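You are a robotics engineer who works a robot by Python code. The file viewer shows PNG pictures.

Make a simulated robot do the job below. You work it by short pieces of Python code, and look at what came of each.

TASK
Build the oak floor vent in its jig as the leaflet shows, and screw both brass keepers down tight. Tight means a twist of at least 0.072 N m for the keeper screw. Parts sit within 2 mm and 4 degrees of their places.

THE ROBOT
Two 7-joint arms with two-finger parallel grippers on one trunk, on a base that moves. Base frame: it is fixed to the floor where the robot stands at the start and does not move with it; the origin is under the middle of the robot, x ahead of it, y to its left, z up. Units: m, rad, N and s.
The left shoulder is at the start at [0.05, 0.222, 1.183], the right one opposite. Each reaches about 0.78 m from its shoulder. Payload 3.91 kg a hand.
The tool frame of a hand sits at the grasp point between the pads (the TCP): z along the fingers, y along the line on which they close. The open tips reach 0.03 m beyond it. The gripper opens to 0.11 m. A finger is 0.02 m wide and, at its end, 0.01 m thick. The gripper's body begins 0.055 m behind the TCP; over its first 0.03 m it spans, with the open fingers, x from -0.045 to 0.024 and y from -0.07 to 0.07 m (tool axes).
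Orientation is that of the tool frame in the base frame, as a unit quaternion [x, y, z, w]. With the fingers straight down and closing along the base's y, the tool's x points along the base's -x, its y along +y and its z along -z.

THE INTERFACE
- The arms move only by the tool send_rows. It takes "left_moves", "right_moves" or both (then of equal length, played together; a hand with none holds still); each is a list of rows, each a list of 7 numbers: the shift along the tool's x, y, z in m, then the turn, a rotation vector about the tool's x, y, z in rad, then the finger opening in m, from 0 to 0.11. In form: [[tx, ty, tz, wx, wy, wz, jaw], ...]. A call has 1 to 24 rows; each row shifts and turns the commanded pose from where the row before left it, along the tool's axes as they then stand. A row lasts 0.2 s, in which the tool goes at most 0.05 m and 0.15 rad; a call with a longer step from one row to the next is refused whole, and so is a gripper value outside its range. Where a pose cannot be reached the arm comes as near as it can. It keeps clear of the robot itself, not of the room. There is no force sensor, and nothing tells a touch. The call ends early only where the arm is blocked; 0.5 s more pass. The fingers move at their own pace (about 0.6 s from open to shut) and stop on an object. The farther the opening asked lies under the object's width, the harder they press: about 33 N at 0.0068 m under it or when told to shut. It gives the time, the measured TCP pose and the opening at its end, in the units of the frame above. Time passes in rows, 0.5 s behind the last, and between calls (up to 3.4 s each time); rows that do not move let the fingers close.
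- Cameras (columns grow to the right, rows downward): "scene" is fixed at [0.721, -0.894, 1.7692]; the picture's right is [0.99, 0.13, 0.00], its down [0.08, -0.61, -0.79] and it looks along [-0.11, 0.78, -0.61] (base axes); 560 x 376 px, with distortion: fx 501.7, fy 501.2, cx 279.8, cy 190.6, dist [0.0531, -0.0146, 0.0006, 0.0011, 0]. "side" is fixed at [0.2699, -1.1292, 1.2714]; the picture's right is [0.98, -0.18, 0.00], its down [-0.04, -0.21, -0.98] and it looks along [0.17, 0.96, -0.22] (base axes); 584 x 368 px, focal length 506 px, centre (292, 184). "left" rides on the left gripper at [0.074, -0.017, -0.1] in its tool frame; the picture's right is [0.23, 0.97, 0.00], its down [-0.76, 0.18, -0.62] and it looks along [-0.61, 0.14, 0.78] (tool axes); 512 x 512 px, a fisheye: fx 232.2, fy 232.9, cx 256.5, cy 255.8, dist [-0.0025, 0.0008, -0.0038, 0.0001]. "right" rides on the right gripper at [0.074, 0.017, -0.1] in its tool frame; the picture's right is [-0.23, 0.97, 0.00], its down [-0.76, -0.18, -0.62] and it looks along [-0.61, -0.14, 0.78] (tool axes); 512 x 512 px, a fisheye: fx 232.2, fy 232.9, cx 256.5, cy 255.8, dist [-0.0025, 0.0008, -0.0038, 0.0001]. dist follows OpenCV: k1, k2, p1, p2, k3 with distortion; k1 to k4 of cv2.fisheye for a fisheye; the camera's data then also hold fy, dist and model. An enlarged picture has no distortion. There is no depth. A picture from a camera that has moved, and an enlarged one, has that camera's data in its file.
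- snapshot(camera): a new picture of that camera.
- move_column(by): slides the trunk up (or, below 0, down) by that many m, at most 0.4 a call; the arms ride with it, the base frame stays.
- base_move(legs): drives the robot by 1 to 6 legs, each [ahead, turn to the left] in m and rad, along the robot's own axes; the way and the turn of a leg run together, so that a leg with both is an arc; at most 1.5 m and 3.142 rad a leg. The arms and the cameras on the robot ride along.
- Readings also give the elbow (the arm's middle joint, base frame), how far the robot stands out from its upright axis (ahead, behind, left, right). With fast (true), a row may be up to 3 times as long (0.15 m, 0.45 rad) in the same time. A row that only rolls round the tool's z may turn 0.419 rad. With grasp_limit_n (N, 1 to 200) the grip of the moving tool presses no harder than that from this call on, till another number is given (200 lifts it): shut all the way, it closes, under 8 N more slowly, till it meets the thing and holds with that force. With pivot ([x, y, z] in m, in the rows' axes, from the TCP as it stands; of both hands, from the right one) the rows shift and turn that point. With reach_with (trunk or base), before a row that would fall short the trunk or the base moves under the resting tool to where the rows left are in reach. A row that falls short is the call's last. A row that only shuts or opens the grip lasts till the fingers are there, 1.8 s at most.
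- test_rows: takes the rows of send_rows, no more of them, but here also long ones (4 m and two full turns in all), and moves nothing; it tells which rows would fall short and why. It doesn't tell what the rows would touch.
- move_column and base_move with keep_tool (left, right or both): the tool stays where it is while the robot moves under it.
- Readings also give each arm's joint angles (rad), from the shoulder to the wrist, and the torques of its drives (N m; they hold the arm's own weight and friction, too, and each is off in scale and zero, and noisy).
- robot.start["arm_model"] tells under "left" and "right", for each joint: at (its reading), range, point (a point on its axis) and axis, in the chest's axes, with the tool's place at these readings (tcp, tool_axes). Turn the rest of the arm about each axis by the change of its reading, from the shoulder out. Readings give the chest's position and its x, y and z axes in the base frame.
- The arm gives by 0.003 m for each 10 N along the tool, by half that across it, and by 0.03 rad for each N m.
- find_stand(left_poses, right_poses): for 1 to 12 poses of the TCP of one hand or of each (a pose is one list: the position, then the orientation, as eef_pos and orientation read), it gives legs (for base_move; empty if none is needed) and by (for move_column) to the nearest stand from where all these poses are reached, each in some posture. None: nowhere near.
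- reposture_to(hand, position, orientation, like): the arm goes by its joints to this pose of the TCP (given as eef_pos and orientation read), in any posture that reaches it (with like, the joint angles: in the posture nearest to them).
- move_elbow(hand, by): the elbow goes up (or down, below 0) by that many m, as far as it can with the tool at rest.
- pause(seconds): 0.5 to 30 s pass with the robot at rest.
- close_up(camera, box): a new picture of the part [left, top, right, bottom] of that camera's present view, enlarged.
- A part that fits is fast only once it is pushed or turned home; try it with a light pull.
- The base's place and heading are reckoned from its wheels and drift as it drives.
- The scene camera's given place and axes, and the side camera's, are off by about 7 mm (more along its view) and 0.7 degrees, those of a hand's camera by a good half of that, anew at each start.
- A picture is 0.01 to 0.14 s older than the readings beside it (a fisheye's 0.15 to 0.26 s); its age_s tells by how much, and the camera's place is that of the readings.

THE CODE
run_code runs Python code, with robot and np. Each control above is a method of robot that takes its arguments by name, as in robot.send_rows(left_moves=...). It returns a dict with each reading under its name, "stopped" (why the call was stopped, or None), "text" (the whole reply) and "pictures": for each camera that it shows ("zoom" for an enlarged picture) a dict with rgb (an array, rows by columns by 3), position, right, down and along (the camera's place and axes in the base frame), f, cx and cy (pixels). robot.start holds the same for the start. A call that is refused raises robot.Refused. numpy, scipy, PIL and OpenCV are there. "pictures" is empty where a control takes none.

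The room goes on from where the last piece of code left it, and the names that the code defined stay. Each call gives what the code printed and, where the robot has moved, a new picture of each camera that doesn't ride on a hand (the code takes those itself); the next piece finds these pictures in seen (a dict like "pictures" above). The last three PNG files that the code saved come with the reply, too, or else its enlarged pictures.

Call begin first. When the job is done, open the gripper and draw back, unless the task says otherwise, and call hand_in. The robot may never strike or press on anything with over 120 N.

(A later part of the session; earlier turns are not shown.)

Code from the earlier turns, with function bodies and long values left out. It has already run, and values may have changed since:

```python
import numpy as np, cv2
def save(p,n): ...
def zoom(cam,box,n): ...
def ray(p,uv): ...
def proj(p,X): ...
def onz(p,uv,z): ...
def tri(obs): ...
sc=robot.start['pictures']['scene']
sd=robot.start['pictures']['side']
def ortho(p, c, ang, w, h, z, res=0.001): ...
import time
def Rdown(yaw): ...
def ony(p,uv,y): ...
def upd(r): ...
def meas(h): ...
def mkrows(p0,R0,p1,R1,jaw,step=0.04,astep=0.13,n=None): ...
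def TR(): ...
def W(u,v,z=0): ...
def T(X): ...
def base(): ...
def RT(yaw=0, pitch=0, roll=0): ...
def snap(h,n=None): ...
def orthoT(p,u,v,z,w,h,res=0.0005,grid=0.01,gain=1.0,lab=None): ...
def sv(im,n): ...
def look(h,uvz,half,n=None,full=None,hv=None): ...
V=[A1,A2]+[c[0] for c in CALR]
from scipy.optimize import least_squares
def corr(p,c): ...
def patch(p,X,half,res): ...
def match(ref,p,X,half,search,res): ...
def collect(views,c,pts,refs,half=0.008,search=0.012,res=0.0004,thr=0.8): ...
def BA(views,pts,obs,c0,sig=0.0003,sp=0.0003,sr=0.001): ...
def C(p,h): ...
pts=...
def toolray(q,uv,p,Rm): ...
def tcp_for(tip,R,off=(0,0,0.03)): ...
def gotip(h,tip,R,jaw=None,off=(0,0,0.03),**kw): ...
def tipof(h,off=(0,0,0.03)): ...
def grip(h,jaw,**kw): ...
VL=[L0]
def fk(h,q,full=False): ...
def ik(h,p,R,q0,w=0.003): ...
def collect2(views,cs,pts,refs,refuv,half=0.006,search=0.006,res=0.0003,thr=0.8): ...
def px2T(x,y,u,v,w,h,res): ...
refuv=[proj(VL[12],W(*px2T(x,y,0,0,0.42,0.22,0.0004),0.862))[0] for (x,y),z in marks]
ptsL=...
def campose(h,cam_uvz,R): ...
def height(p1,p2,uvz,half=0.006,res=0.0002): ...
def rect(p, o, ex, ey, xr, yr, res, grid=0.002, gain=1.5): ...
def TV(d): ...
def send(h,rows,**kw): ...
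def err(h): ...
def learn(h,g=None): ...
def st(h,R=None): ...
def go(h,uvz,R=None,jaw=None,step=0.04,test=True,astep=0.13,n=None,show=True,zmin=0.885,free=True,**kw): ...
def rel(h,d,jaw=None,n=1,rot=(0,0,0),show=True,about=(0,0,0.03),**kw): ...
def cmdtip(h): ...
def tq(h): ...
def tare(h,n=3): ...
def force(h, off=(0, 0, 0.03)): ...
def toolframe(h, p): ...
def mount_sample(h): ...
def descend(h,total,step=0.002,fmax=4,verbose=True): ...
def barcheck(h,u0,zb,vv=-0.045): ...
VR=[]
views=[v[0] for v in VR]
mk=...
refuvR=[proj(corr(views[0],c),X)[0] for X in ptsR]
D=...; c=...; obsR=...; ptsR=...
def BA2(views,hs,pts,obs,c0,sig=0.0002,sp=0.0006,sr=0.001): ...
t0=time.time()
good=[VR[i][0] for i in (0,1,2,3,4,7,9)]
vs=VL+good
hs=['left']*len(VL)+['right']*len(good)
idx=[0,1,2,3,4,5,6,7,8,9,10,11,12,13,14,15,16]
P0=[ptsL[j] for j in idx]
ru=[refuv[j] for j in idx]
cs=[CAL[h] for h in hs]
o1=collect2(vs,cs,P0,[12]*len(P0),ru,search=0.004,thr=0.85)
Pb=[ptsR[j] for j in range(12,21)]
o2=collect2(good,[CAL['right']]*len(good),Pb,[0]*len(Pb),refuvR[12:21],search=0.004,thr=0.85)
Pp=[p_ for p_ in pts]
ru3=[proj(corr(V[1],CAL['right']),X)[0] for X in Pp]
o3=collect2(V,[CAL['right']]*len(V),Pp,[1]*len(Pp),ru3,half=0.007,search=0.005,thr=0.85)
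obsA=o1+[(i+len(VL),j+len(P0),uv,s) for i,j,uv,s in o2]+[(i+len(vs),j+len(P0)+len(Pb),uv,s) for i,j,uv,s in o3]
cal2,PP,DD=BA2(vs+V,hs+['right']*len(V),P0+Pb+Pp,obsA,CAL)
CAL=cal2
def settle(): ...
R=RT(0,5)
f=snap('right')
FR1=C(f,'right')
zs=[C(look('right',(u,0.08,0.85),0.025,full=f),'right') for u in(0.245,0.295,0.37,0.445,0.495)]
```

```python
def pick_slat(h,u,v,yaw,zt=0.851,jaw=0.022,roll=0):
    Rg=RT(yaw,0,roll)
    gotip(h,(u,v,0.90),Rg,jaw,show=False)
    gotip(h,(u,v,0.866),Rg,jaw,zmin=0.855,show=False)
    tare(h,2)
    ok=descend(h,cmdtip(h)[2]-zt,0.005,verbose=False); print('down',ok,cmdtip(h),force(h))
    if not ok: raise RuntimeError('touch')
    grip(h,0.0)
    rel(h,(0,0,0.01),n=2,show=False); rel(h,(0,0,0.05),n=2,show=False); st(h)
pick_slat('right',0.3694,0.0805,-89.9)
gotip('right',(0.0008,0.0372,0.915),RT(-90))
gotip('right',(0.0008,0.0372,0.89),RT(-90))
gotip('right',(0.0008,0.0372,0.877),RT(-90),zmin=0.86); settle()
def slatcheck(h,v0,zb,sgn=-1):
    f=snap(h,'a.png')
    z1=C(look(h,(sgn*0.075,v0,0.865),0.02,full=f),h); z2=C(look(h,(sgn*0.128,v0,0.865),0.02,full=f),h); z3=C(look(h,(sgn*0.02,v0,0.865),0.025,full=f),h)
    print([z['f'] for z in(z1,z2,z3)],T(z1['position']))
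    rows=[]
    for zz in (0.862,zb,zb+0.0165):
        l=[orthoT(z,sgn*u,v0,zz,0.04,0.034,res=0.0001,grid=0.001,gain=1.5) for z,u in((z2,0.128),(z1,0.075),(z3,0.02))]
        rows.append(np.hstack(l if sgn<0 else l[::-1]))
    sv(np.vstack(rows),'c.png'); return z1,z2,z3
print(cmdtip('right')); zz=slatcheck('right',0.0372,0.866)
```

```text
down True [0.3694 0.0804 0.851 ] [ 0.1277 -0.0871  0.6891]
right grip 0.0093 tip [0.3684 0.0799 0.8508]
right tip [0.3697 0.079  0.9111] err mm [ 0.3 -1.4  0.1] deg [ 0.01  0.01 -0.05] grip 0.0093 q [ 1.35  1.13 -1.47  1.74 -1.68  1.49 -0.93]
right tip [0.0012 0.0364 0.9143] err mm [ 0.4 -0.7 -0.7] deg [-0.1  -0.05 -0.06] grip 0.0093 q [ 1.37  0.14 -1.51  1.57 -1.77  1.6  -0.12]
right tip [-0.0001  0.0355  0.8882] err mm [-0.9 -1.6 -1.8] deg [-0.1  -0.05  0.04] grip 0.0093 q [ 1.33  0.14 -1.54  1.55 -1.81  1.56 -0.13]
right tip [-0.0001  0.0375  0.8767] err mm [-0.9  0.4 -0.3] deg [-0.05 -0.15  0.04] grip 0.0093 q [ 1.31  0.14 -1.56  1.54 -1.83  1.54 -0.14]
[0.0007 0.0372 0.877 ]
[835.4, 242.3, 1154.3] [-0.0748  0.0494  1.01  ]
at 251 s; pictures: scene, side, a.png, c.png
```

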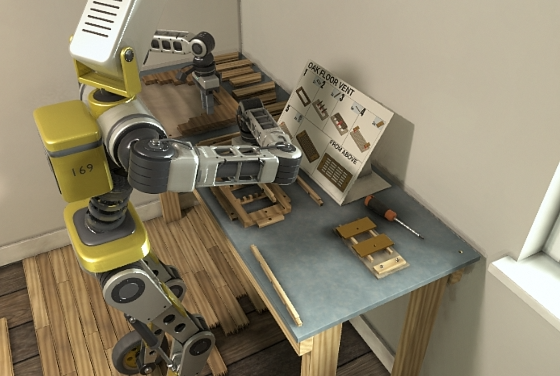

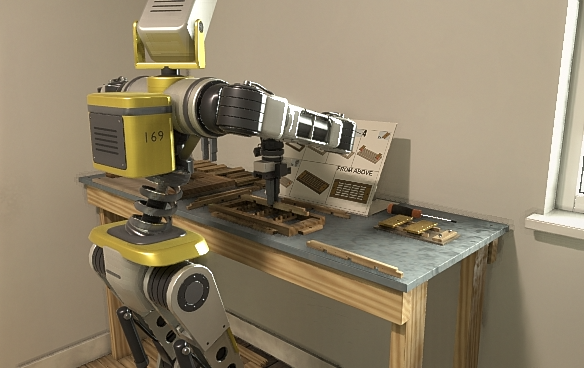

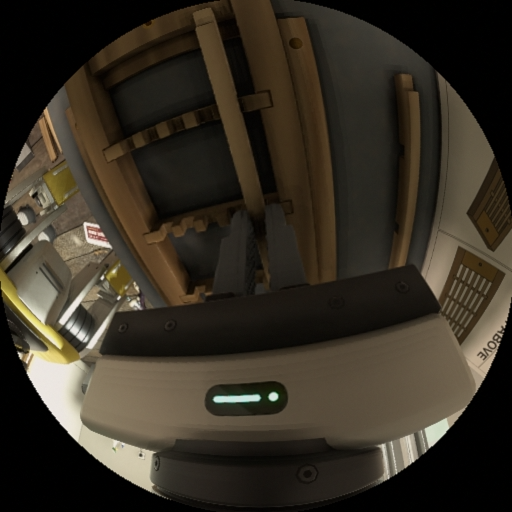

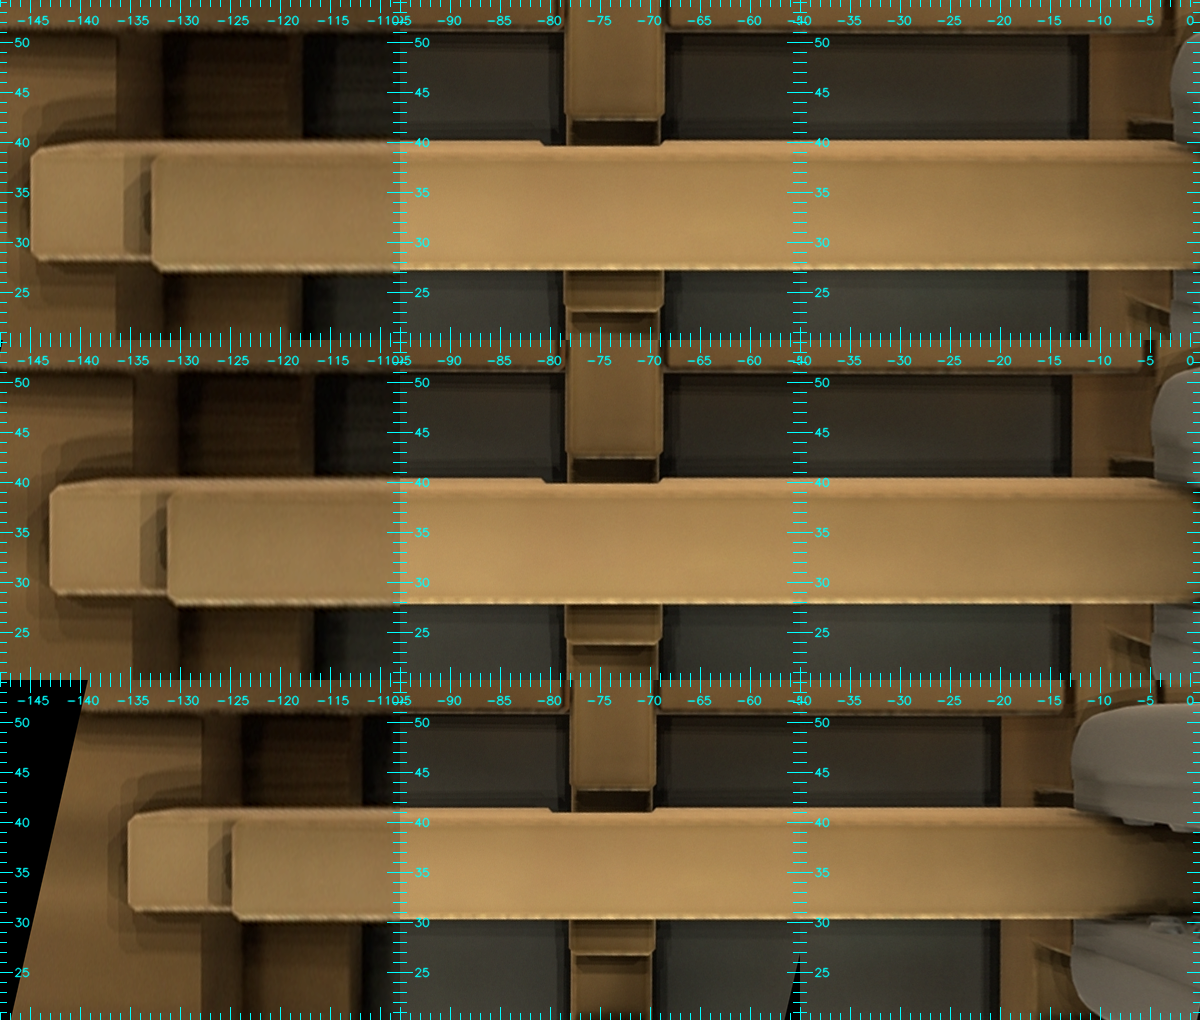

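```python
rel('right',(0.00115,0.00135,-0.0025),n=2,show=False); settle()
zz=slatcheck('right',0.0372,0.8635)
```

```text
[786.2, 246.8, 1125.6] [-0.0732  0.0526  1.0065]
at 252 s; pictures: scene, side, a.png, c.png
```

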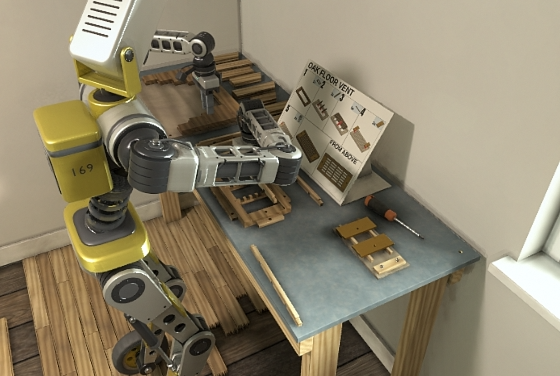

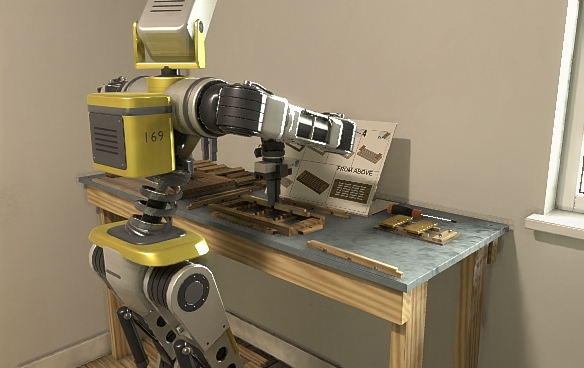

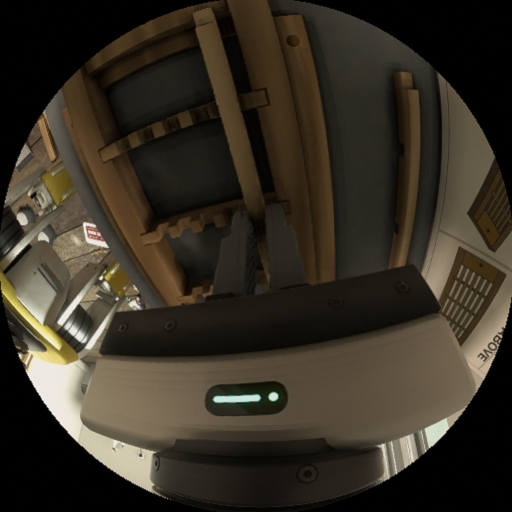

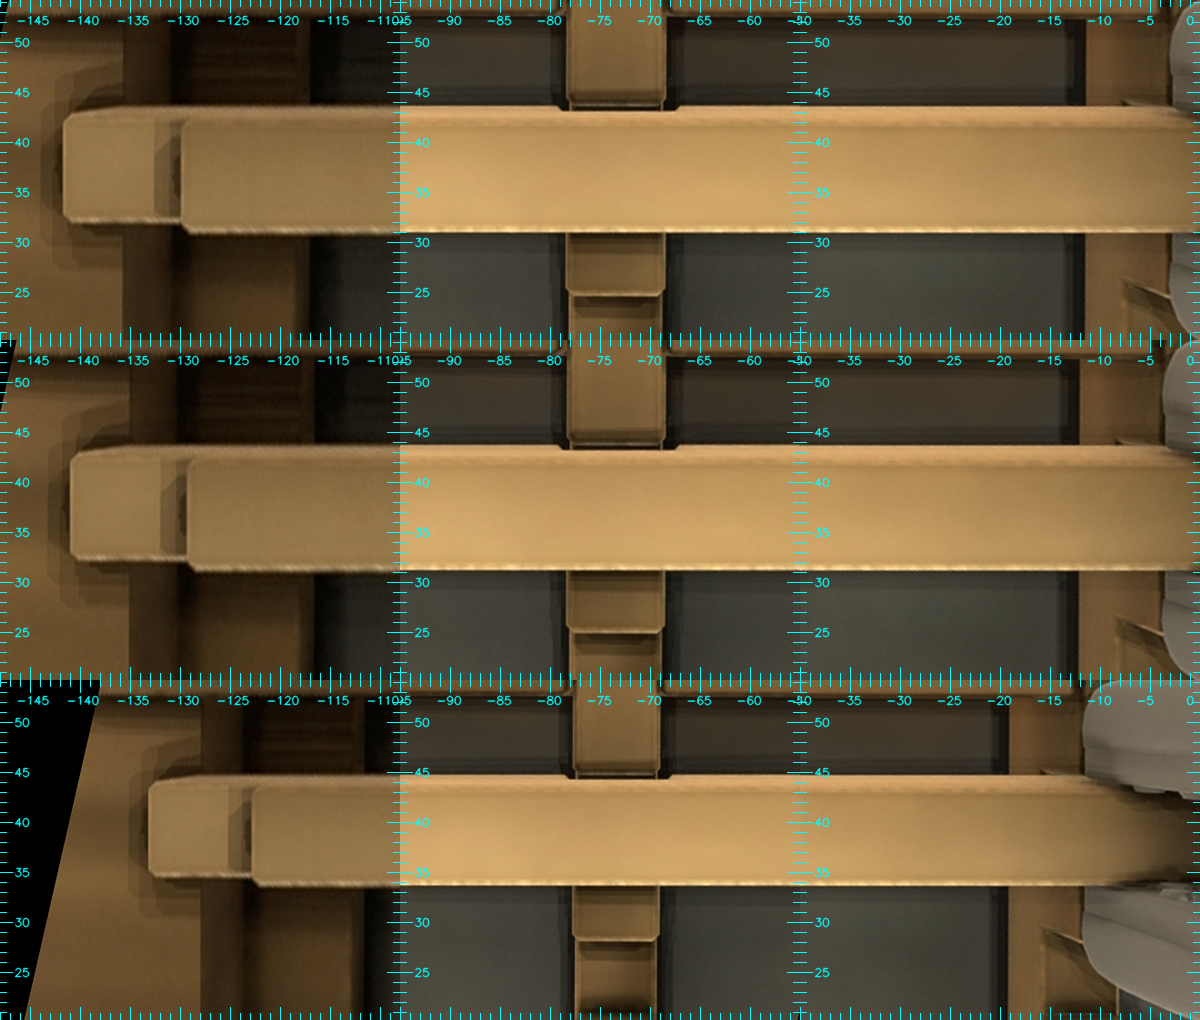

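```python
rel('right',(-0.0004,-0.00025,-0.0005),show=False); tare('right',2)
descend('right',cmdtip('right')[2]-0.8625,0.0015,fmax=3.5)
settle(); zz=slatcheck('right',0.0372,0.8515)
```

```text
[0.0014 0.0383 0.8725] meas z 0.8726 [ 0.4 -0.1  1. ]
[0.0014 0.0383 0.8711] meas z 0.8719 [ 0.4 -0.3  0.8]
[0.0014 0.0383 0.8697] meas z 0.8693 [ 0.3 -0.1  1.2]
[0.0014 0.0383 0.8682] meas z 0.8686 [ 0.4 -0.   0.7]
[0.0014 0.0383 0.8668] meas z 0.8660 [0.  0.1 1. ]
[0.0014 0.0383 0.8654] meas z 0.8657 [ 0.4 -0.2  0.9]
[0.0014 0.0383 0.8639] meas z 0.8631 [0.3 0.  1.1]
[0.0014 0.0383 0.8625] meas z 0.8630 [ 1.2 -1.   4.3]
[735.8, 246.3, 1073.7] [-0.0737  0.0518  0.9971]
at 257 s; pictures: scene, side, a.png, c.png
```

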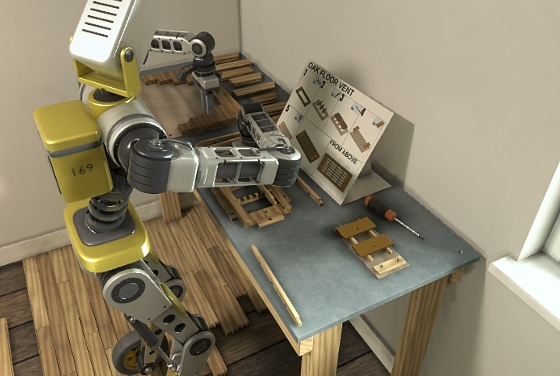

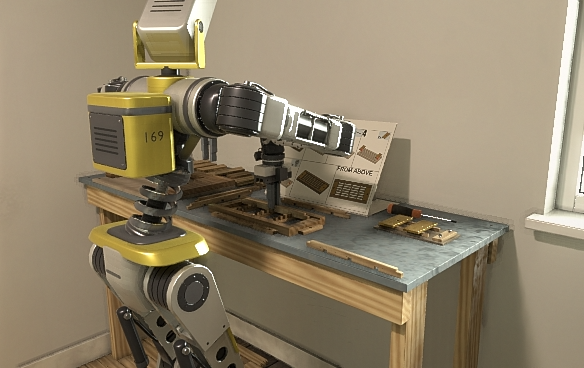

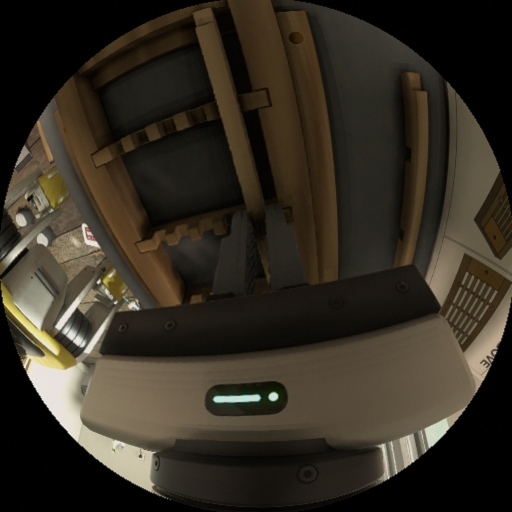

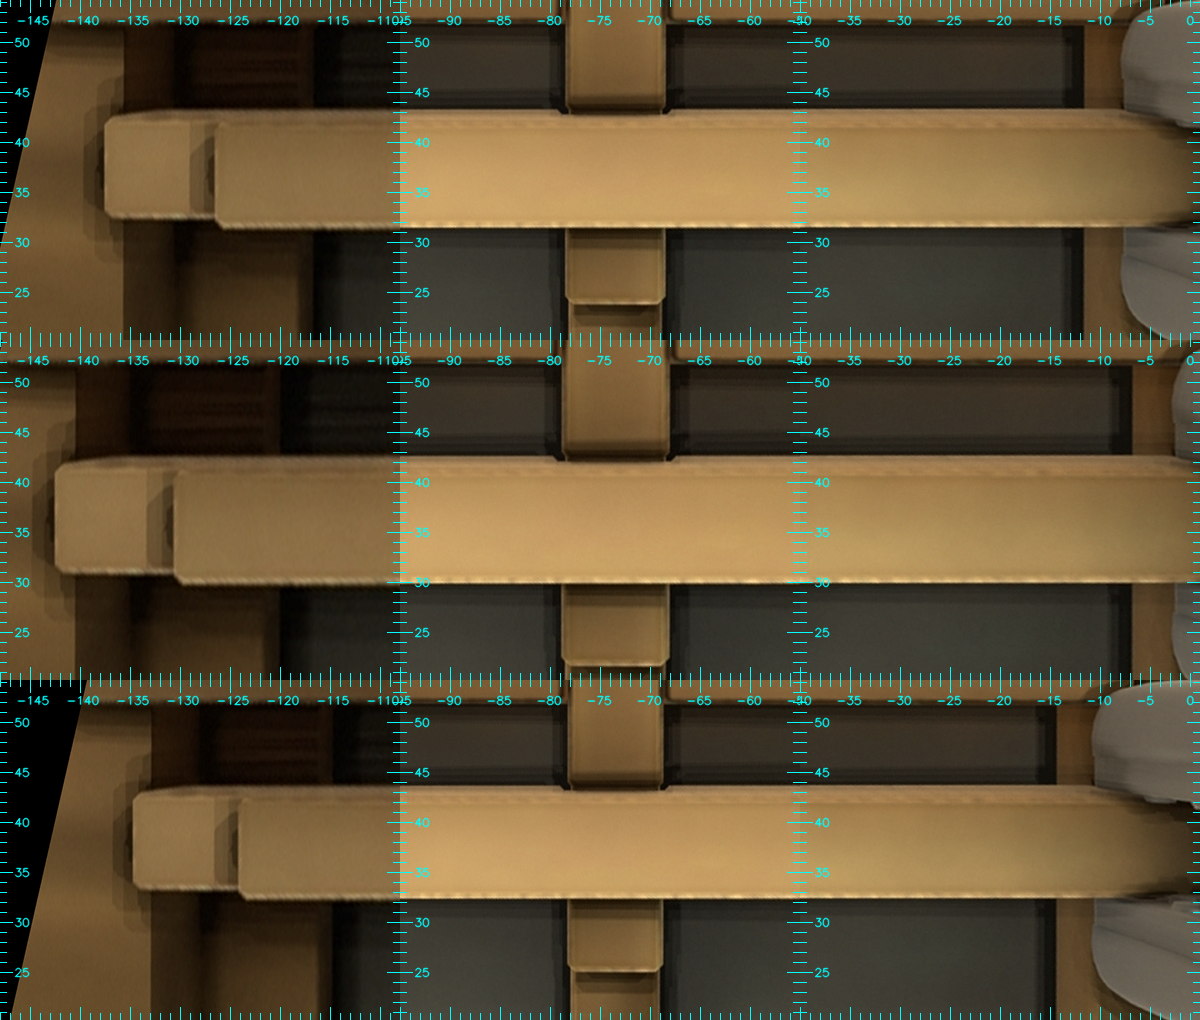

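```python
rel('right',(0,0,0.0018),show=False); grip('right',0.02)
rel('right',(0,0,0.012),n=2,show=False); settle()
zz=slatcheck('right',0.0372,0.8455)
zoom('side',[195,180,335,250],'b.png')
```

```text
right grip 0.0201 tip [0.0014 0.0382 0.8645]
[837.7, 243.5, 1142.6] [-0.075   0.0508  1.0094]
at 260 s; pictures: scene, side, a.png, c.png, b.png
```

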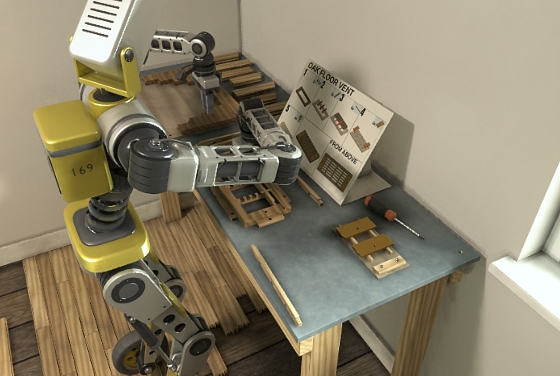

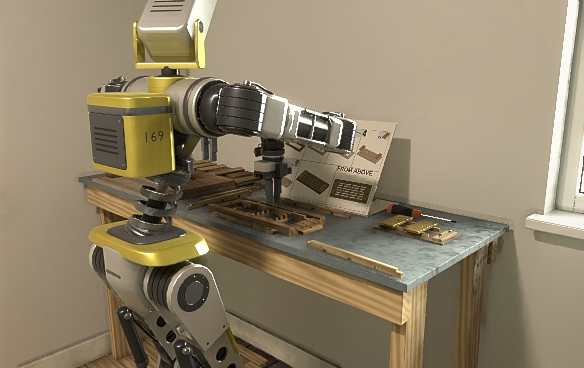

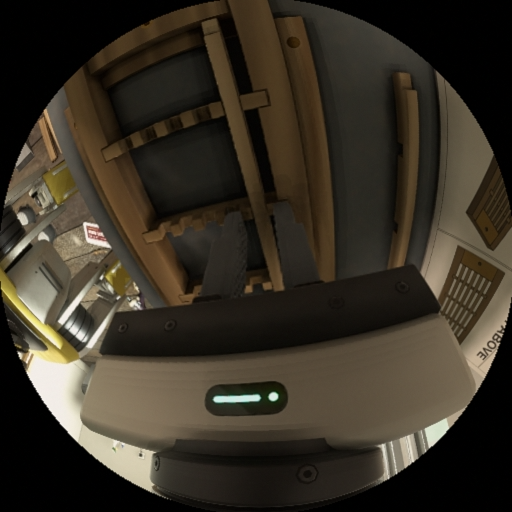

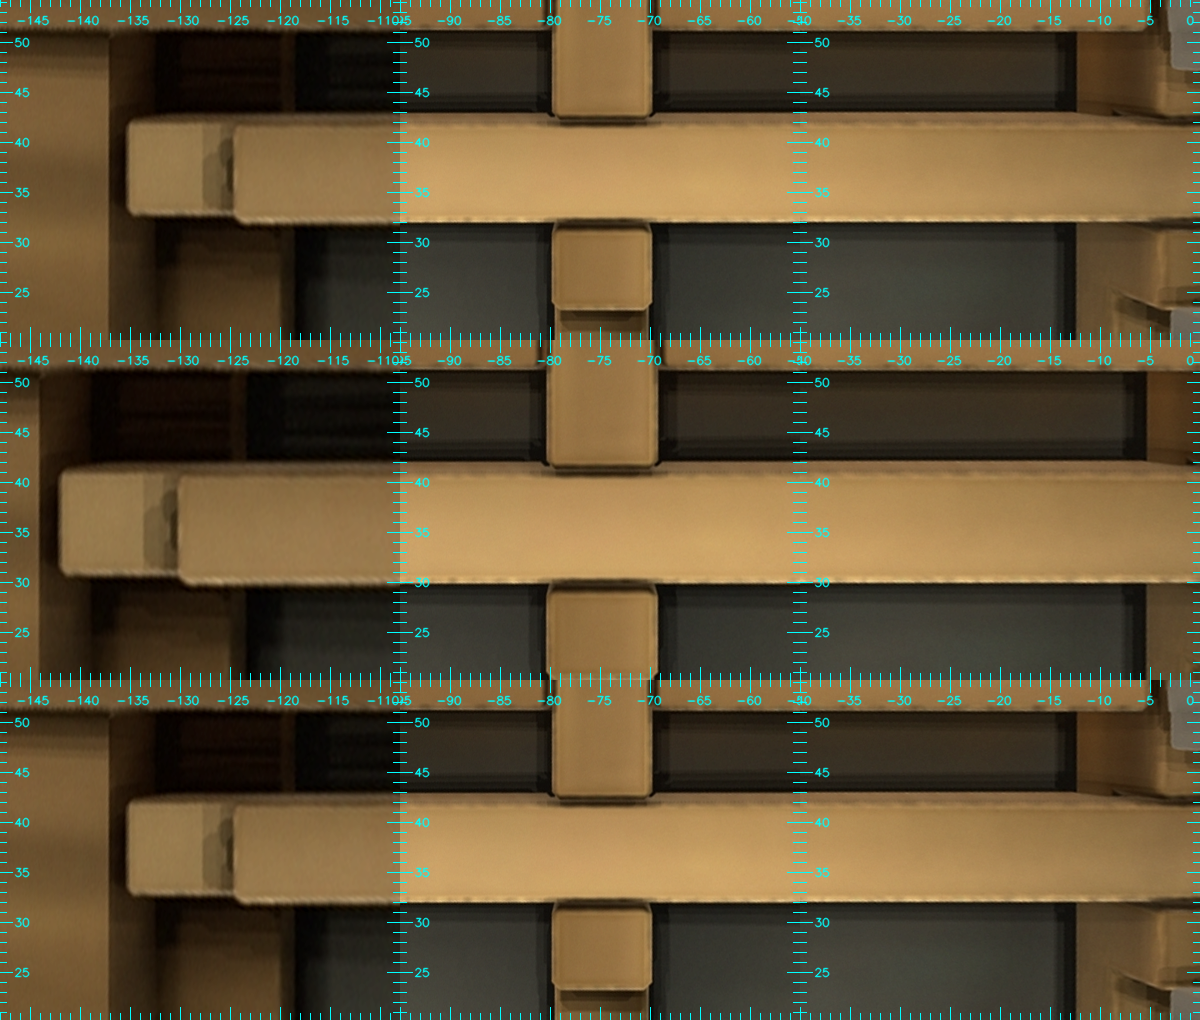

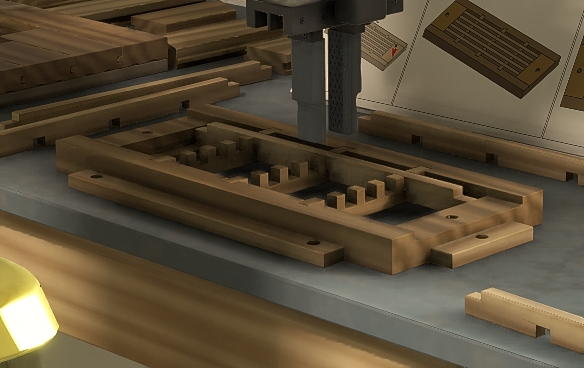

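```python
rel('right',(0,0,0.04),n=2,show=False)
gotip('right',(0.387,-0.097,0.915),RT(-92.1),0.024)
gotip('right',(0.387,-0.097,0.89),RT(-92.1),0.024); settle()
def slatpose(h,u,v,ang,n='c.png',w=0.32,hh=0.06):
    f=snap(h,'a.png'); q=C(f,h)
    d=np.array([np.cos(np.radians(ang)),np.sin(np.radians(ang)),0]); nn=np.array([-d[1],d[0],0])
    o=np.array([u,v,0.8565])
    zs=[C(look(h,o+d*s,0.025,full=f),h) for s in(-0.115,-0.06,0.0)]
    im=np.hstack([rect(z,W(*o),TV(d),TV(nn),(a,a+0.055),(-0.02,0.02),0.000125,grid=0.001,gain=1.3) for z,a in zip(zs,(-0.145,-0.09,-0.035))])
    im2=rect(q,W(*o),TV(d),TV(nn),(-0.165,0.165),(-0.03,0.03),0.00025,grid=0.005,gain=1.3)
    m=min(im.shape[1],im2.shape[1]); sv(np.vstack([im[:,:m],im2[:,:m]]),n)
slatpose('right',0.387,-0.097,-2.1)
```

```text
right tip [ 0.3872 -0.0967  0.9142] err mm [ 0.3  0.4 -0.8] deg [-0.15  0.05 -0.07] grip 0.0238 q [ 1.24  1.69 -1.46  2.4  -1.71  1.4  -0.78]
right tip [ 0.3873 -0.0979  0.8905] err mm [ 0.3 -0.7  0.5] deg [-0.26  0.   -0.07] grip 0.0238 q [ 1.18  1.66 -1.51  2.38 -1.78  1.32 -0.76]
at 265 s; pictures: scene, side, a.png, c.png
```

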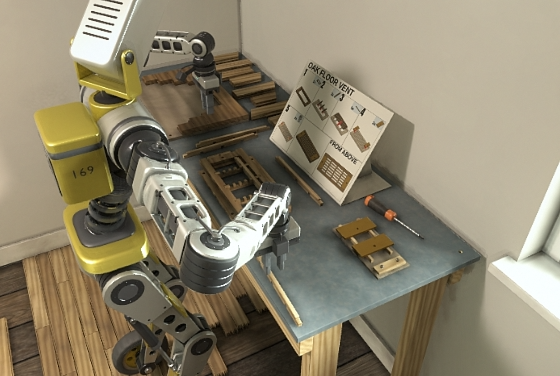

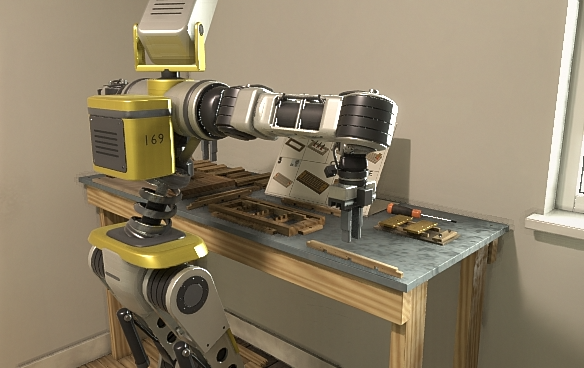

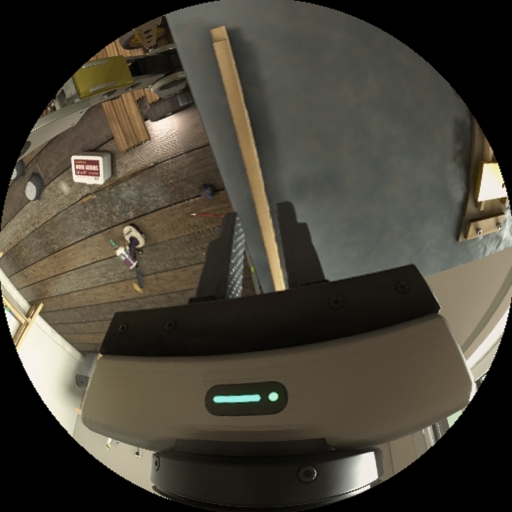

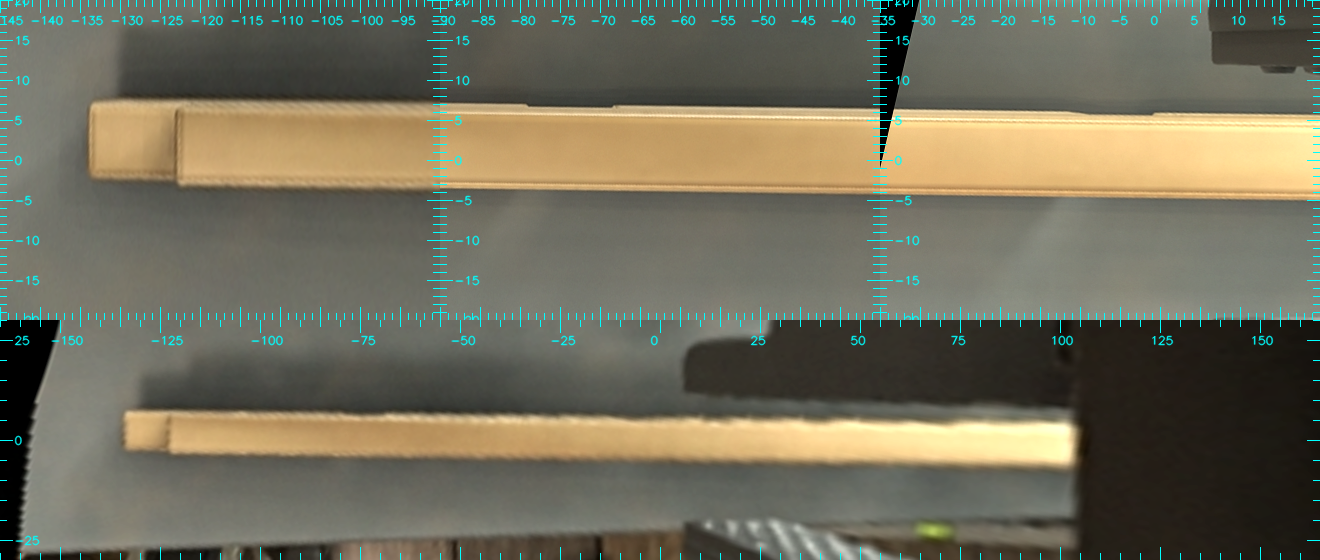

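```python
pick_slat('right',0.3882,-0.0967,-92.8)
def hover_slat(h,v0,du,dv,yaw=-90):
    gotip(h,(du,v0+dv,0.915),RT(yaw),show=False)
    gotip(h,(du,v0+dv,0.89),RT(yaw),show=False)
    gotip(h,(du,v0+dv,0.8765),RT(yaw),zmin=0.86); settle(); print(cmdtip(h))
hover_slat('right',0.0186,0.0014,0.0011)
zz=slatcheck('right',0.0186,0.8648)
```

```text
down True [ 0.3881 -0.0967  0.851 ] [ 0.239  -0.4855  1.6489]
right grip 0.0094 tip [ 0.3872 -0.0977  0.8515]
right tip [ 0.3867 -0.0976  0.9108] err mm [-1.4 -0.8 -0.2] deg [-0.02  0.1   0.23] grip 0.0093 q [ 1.18  1.69 -1.43  2.4  -1.72  1.37 -0.77]
right tip [0.0009 0.0203 0.8753] err mm [-0.4  0.6 -1.2] deg [0.15 0.21 0.04] grip 0.0093 q [ 1.27  0.15 -1.5   1.62 -1.87  1.6  -0.09]
[0.0013 0.0198 0.8764]
[801.5, 246.8, 1135.5] [-0.0728  0.0341  1.0097]
at 276 s; pictures: scene, side, a.png, c.png
```

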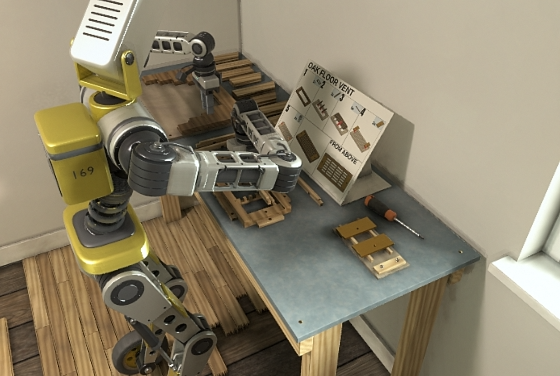

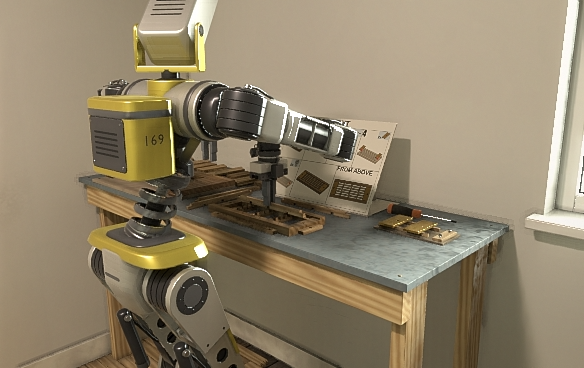

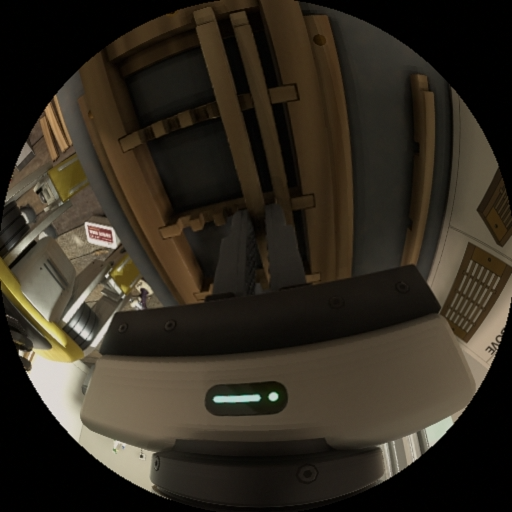

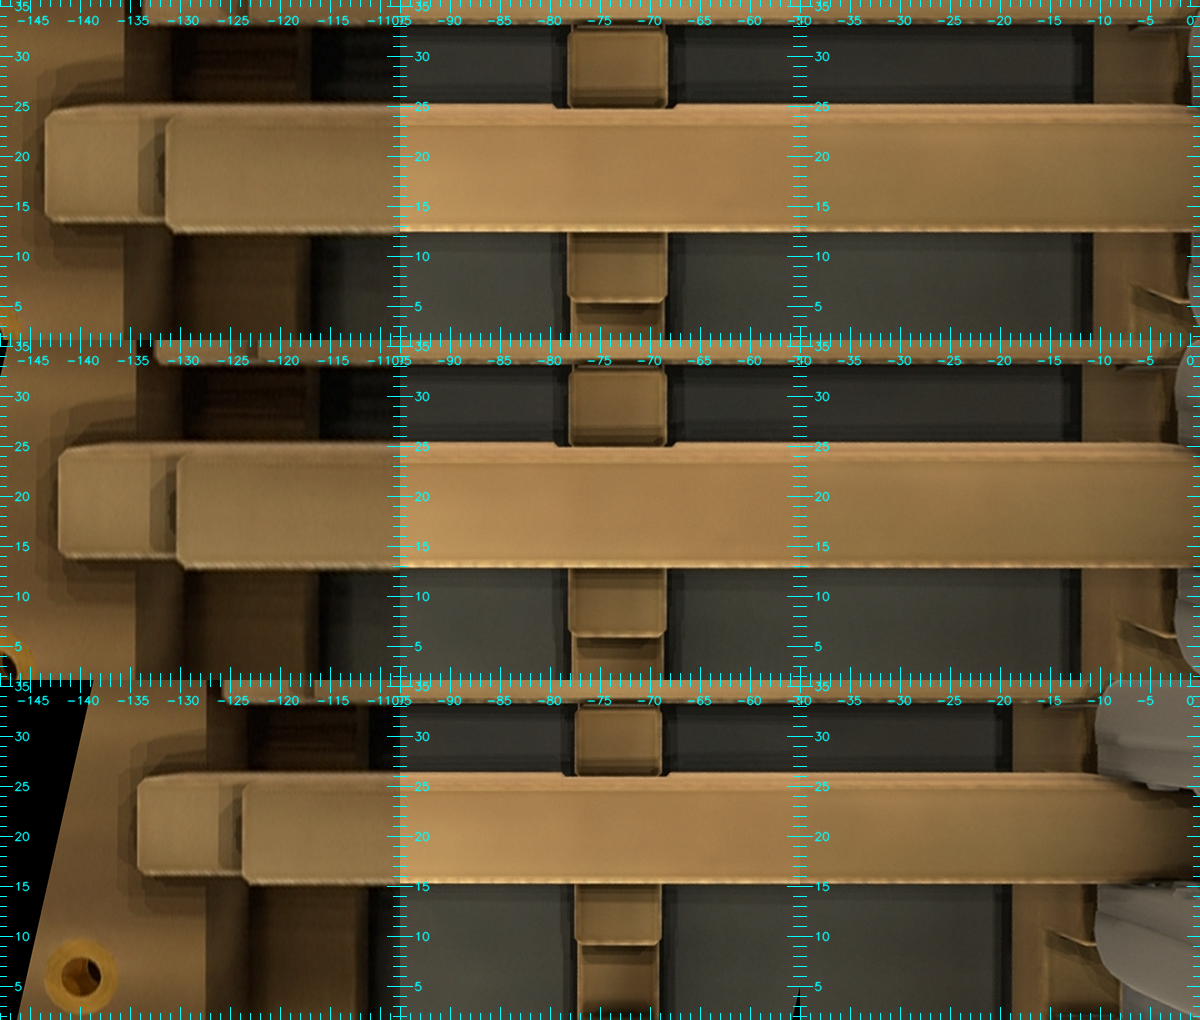

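```python
def seat_slat(h,du,dv,zend=0.864,dyaw=0):
    rel(h,(du,dv,-0.001),rot=(0,0,dyaw),show=False); tare(h,2)
    ok=descend(h,cmdtip(h)[2]-zend,0.0015,fmax=3.5)
    return ok
ok=seat_slat('right',0.0001,-0.001)
if cmdtip('right')[2]<0.865:
    grip('right',0.02); rel('right',(0,0,0.012),n=2,show=False); settle()
zz=slatcheck('right',0.0186,0.8455)
zoom('side',[195,180,335,250],'b.png')
```

```text
[0.0014 0.0188 0.8739] meas z 0.8745 [ 0.3 -0.2  0.6]
[0.0014 0.0188 0.8725] meas z 0.8732 [ 0.4 -0.1  0.7]
[0.0014 0.0188 0.8711] meas z 0.8727 [0.4 0.1 0.3]
[0.0014 0.0188 0.8697] meas z 0.8705 [ 0.5 -0.   0.5]
[0.0014 0.0188 0.8683] meas z 0.8695 [0.4 0.2 0.4]
[0.0014 0.0188 0.8668] meas z 0.8673 [ 0.4 -0.1  0.8]
[0.0014 0.0188 0.8654] meas z 0.8661 [0.2 0.2 0.1]
[0.0014 0.0188 0.864 ] meas z 0.8655 [0.3 0.1 0.8]
right grip 0.0199 tip [0.0005 0.0183 0.8654]
[810.8, 244.2, 1149.8] [-0.073   0.0321  1.0096]
at 283 s; pictures: scene, side, a.png, c.png, b.png
```

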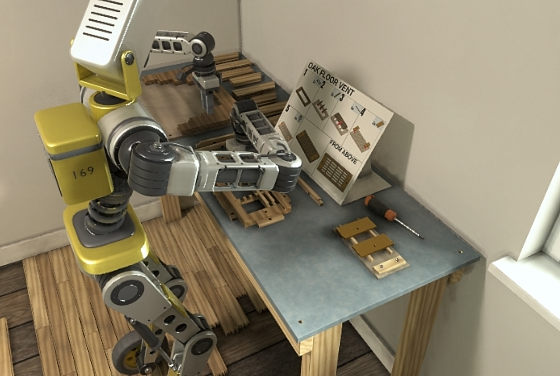

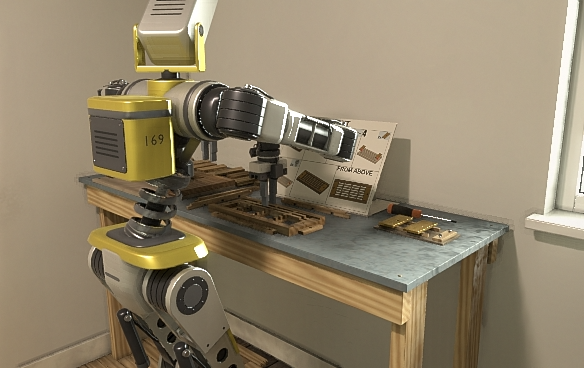

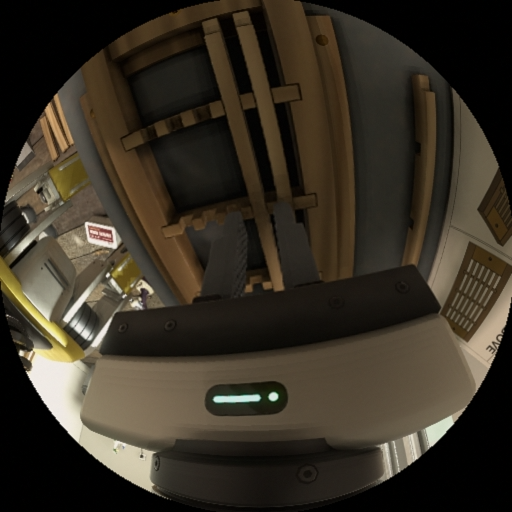

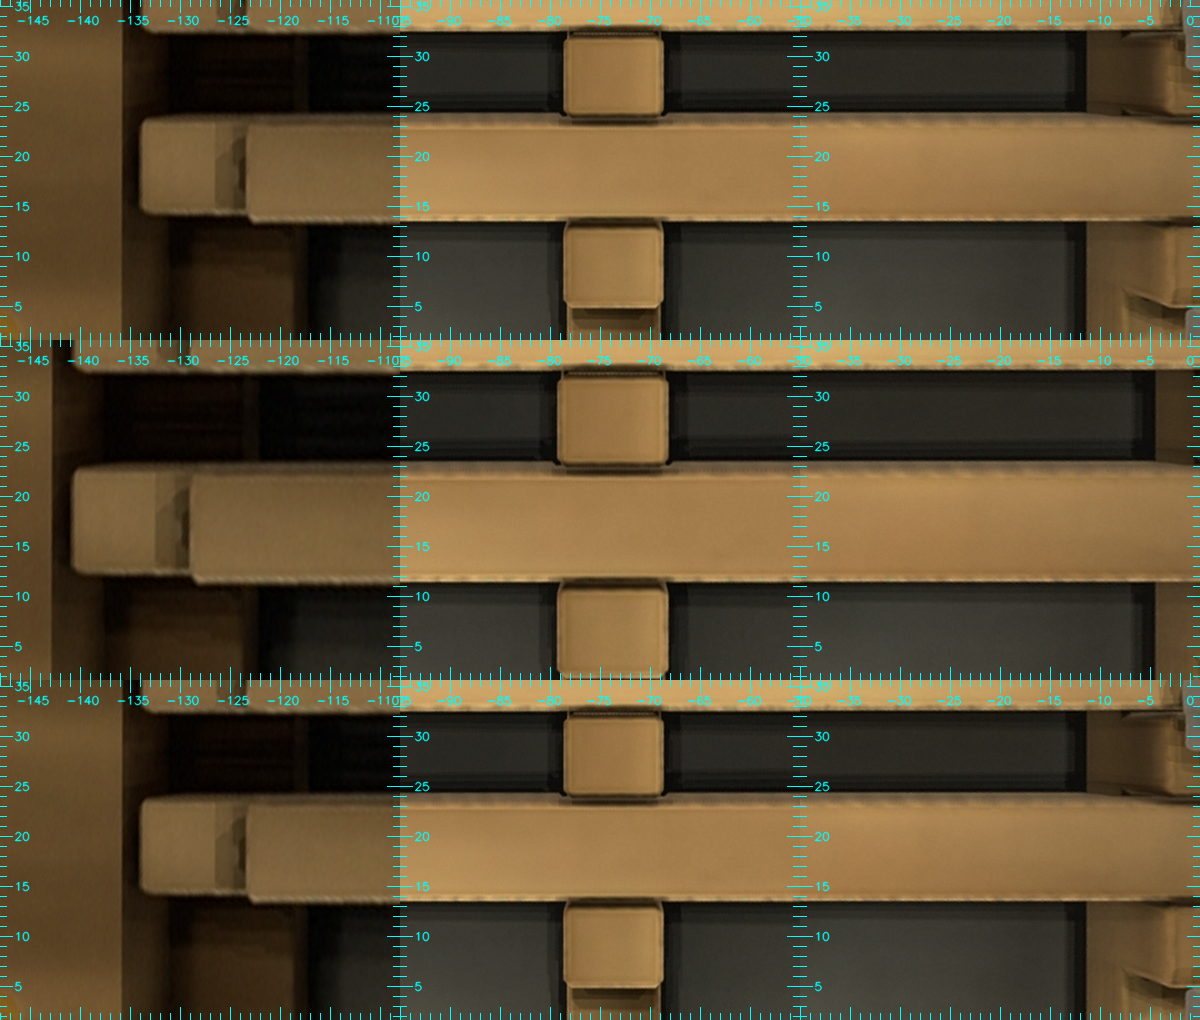

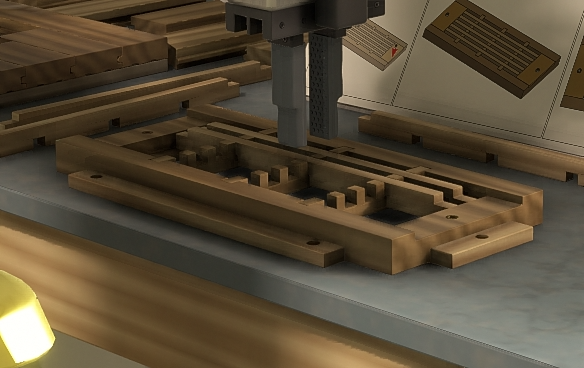

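```python
for a,b in [((308,58),(293,114)),((394,112),(397,123)),((340,205),(366,215)),((270,138),(266,193))]: 
    X,e=tri([(sc,a),(sd,b)]); print(T(X),e)
rel('right',(0,0,0.04),n=2,show=False)
gotip('right',(0.057,0.162,0.915),RT(-89.3),0.022)
gotip('right',(0.057,0.162,0.89),RT(-89.3),0.022); settle()
slatpose('right',0.057,0.162,0.7)
```

```text
[-0.2072  0.3195  1.119 ] [0.0062, 0.0062]
[0.2027 0.3455 1.1157] [0.0038, 0.0038]
[0.2087 0.1937 0.859 ] [0.0043, 0.0043]
[-0.2072  0.182   0.8572] [0.0033, 0.0033]
right tip [0.057  0.1631 0.9153] err mm [0.  1.1 0.3] deg [-0.05  0.1  -0.1 ] grip 0.0221 q [ 1.4   0.14 -1.43  1.1  -1.77  1.6  -0.61]
right tip [0.0565 0.1622 0.8893] err mm [-0.5  0.2 -0.7] deg [ 0.15 -0.05 -0.1 ] grip 0.0221 q [ 1.36  0.14 -1.45  1.08 -1.8   1.55 -0.62]
at 286 s; pictures: scene, side, a.png, c.png
```

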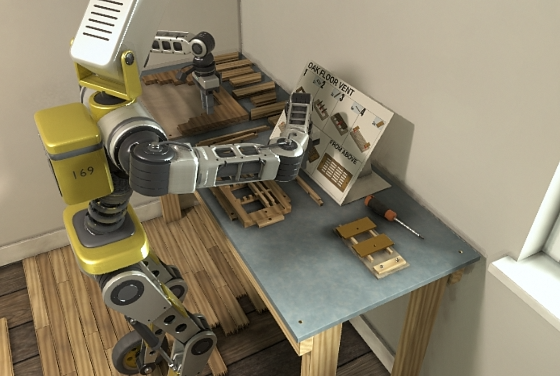

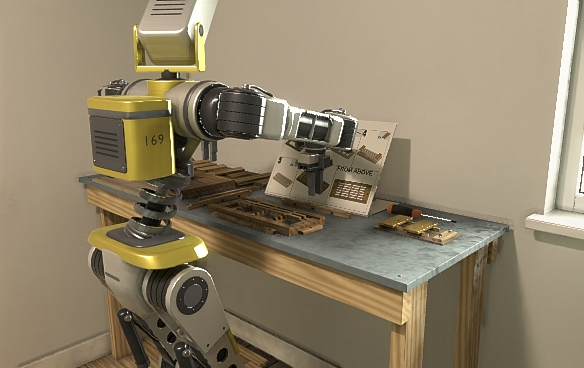

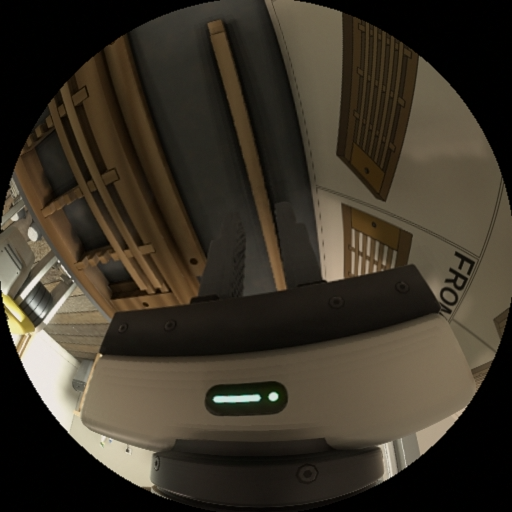

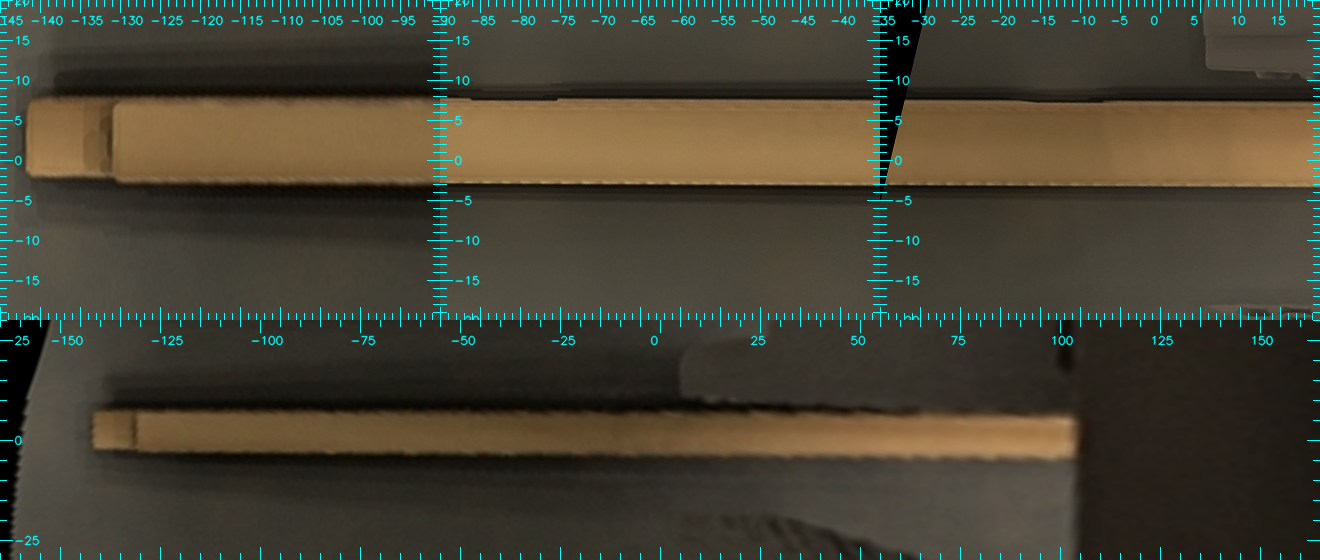

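```python
pick_slat('right',0.0505,0.1635,-89.55,jaw=0.02)
hover_slat('right',0.0,0.0014,0.0004)
zz=slatcheck('right',0.0,0.8648)
```

```text
down True [0.0504 0.1635 0.851 ] [0.1154 0.0329 0.0655]
right grip 0.0088 tip [0.0509 0.1629 0.8506]
right tip [0.0498 0.1627 0.9113] err mm [-0.6 -0.9  0.3] deg [ 0.14 -0.04  0.13] grip 0.0089 q [ 1.4   0.12 -1.44  1.08 -1.77  1.58 -0.61]
right tip [0.0005 0.0002 0.8772] err mm [-0.9 -0.3  0.7] deg [ 0.15 -0.05  0.19] grip 0.0089 q [ 1.27  0.16 -1.52  1.69 -1.87  1.61 -0.03]
[0.0013 0.0004 0.8766]
[808.6, 244.9, 1146.9] [-0.0728  0.0143  1.0098]
at 296 s; pictures: scene, side, a.png, c.png
```

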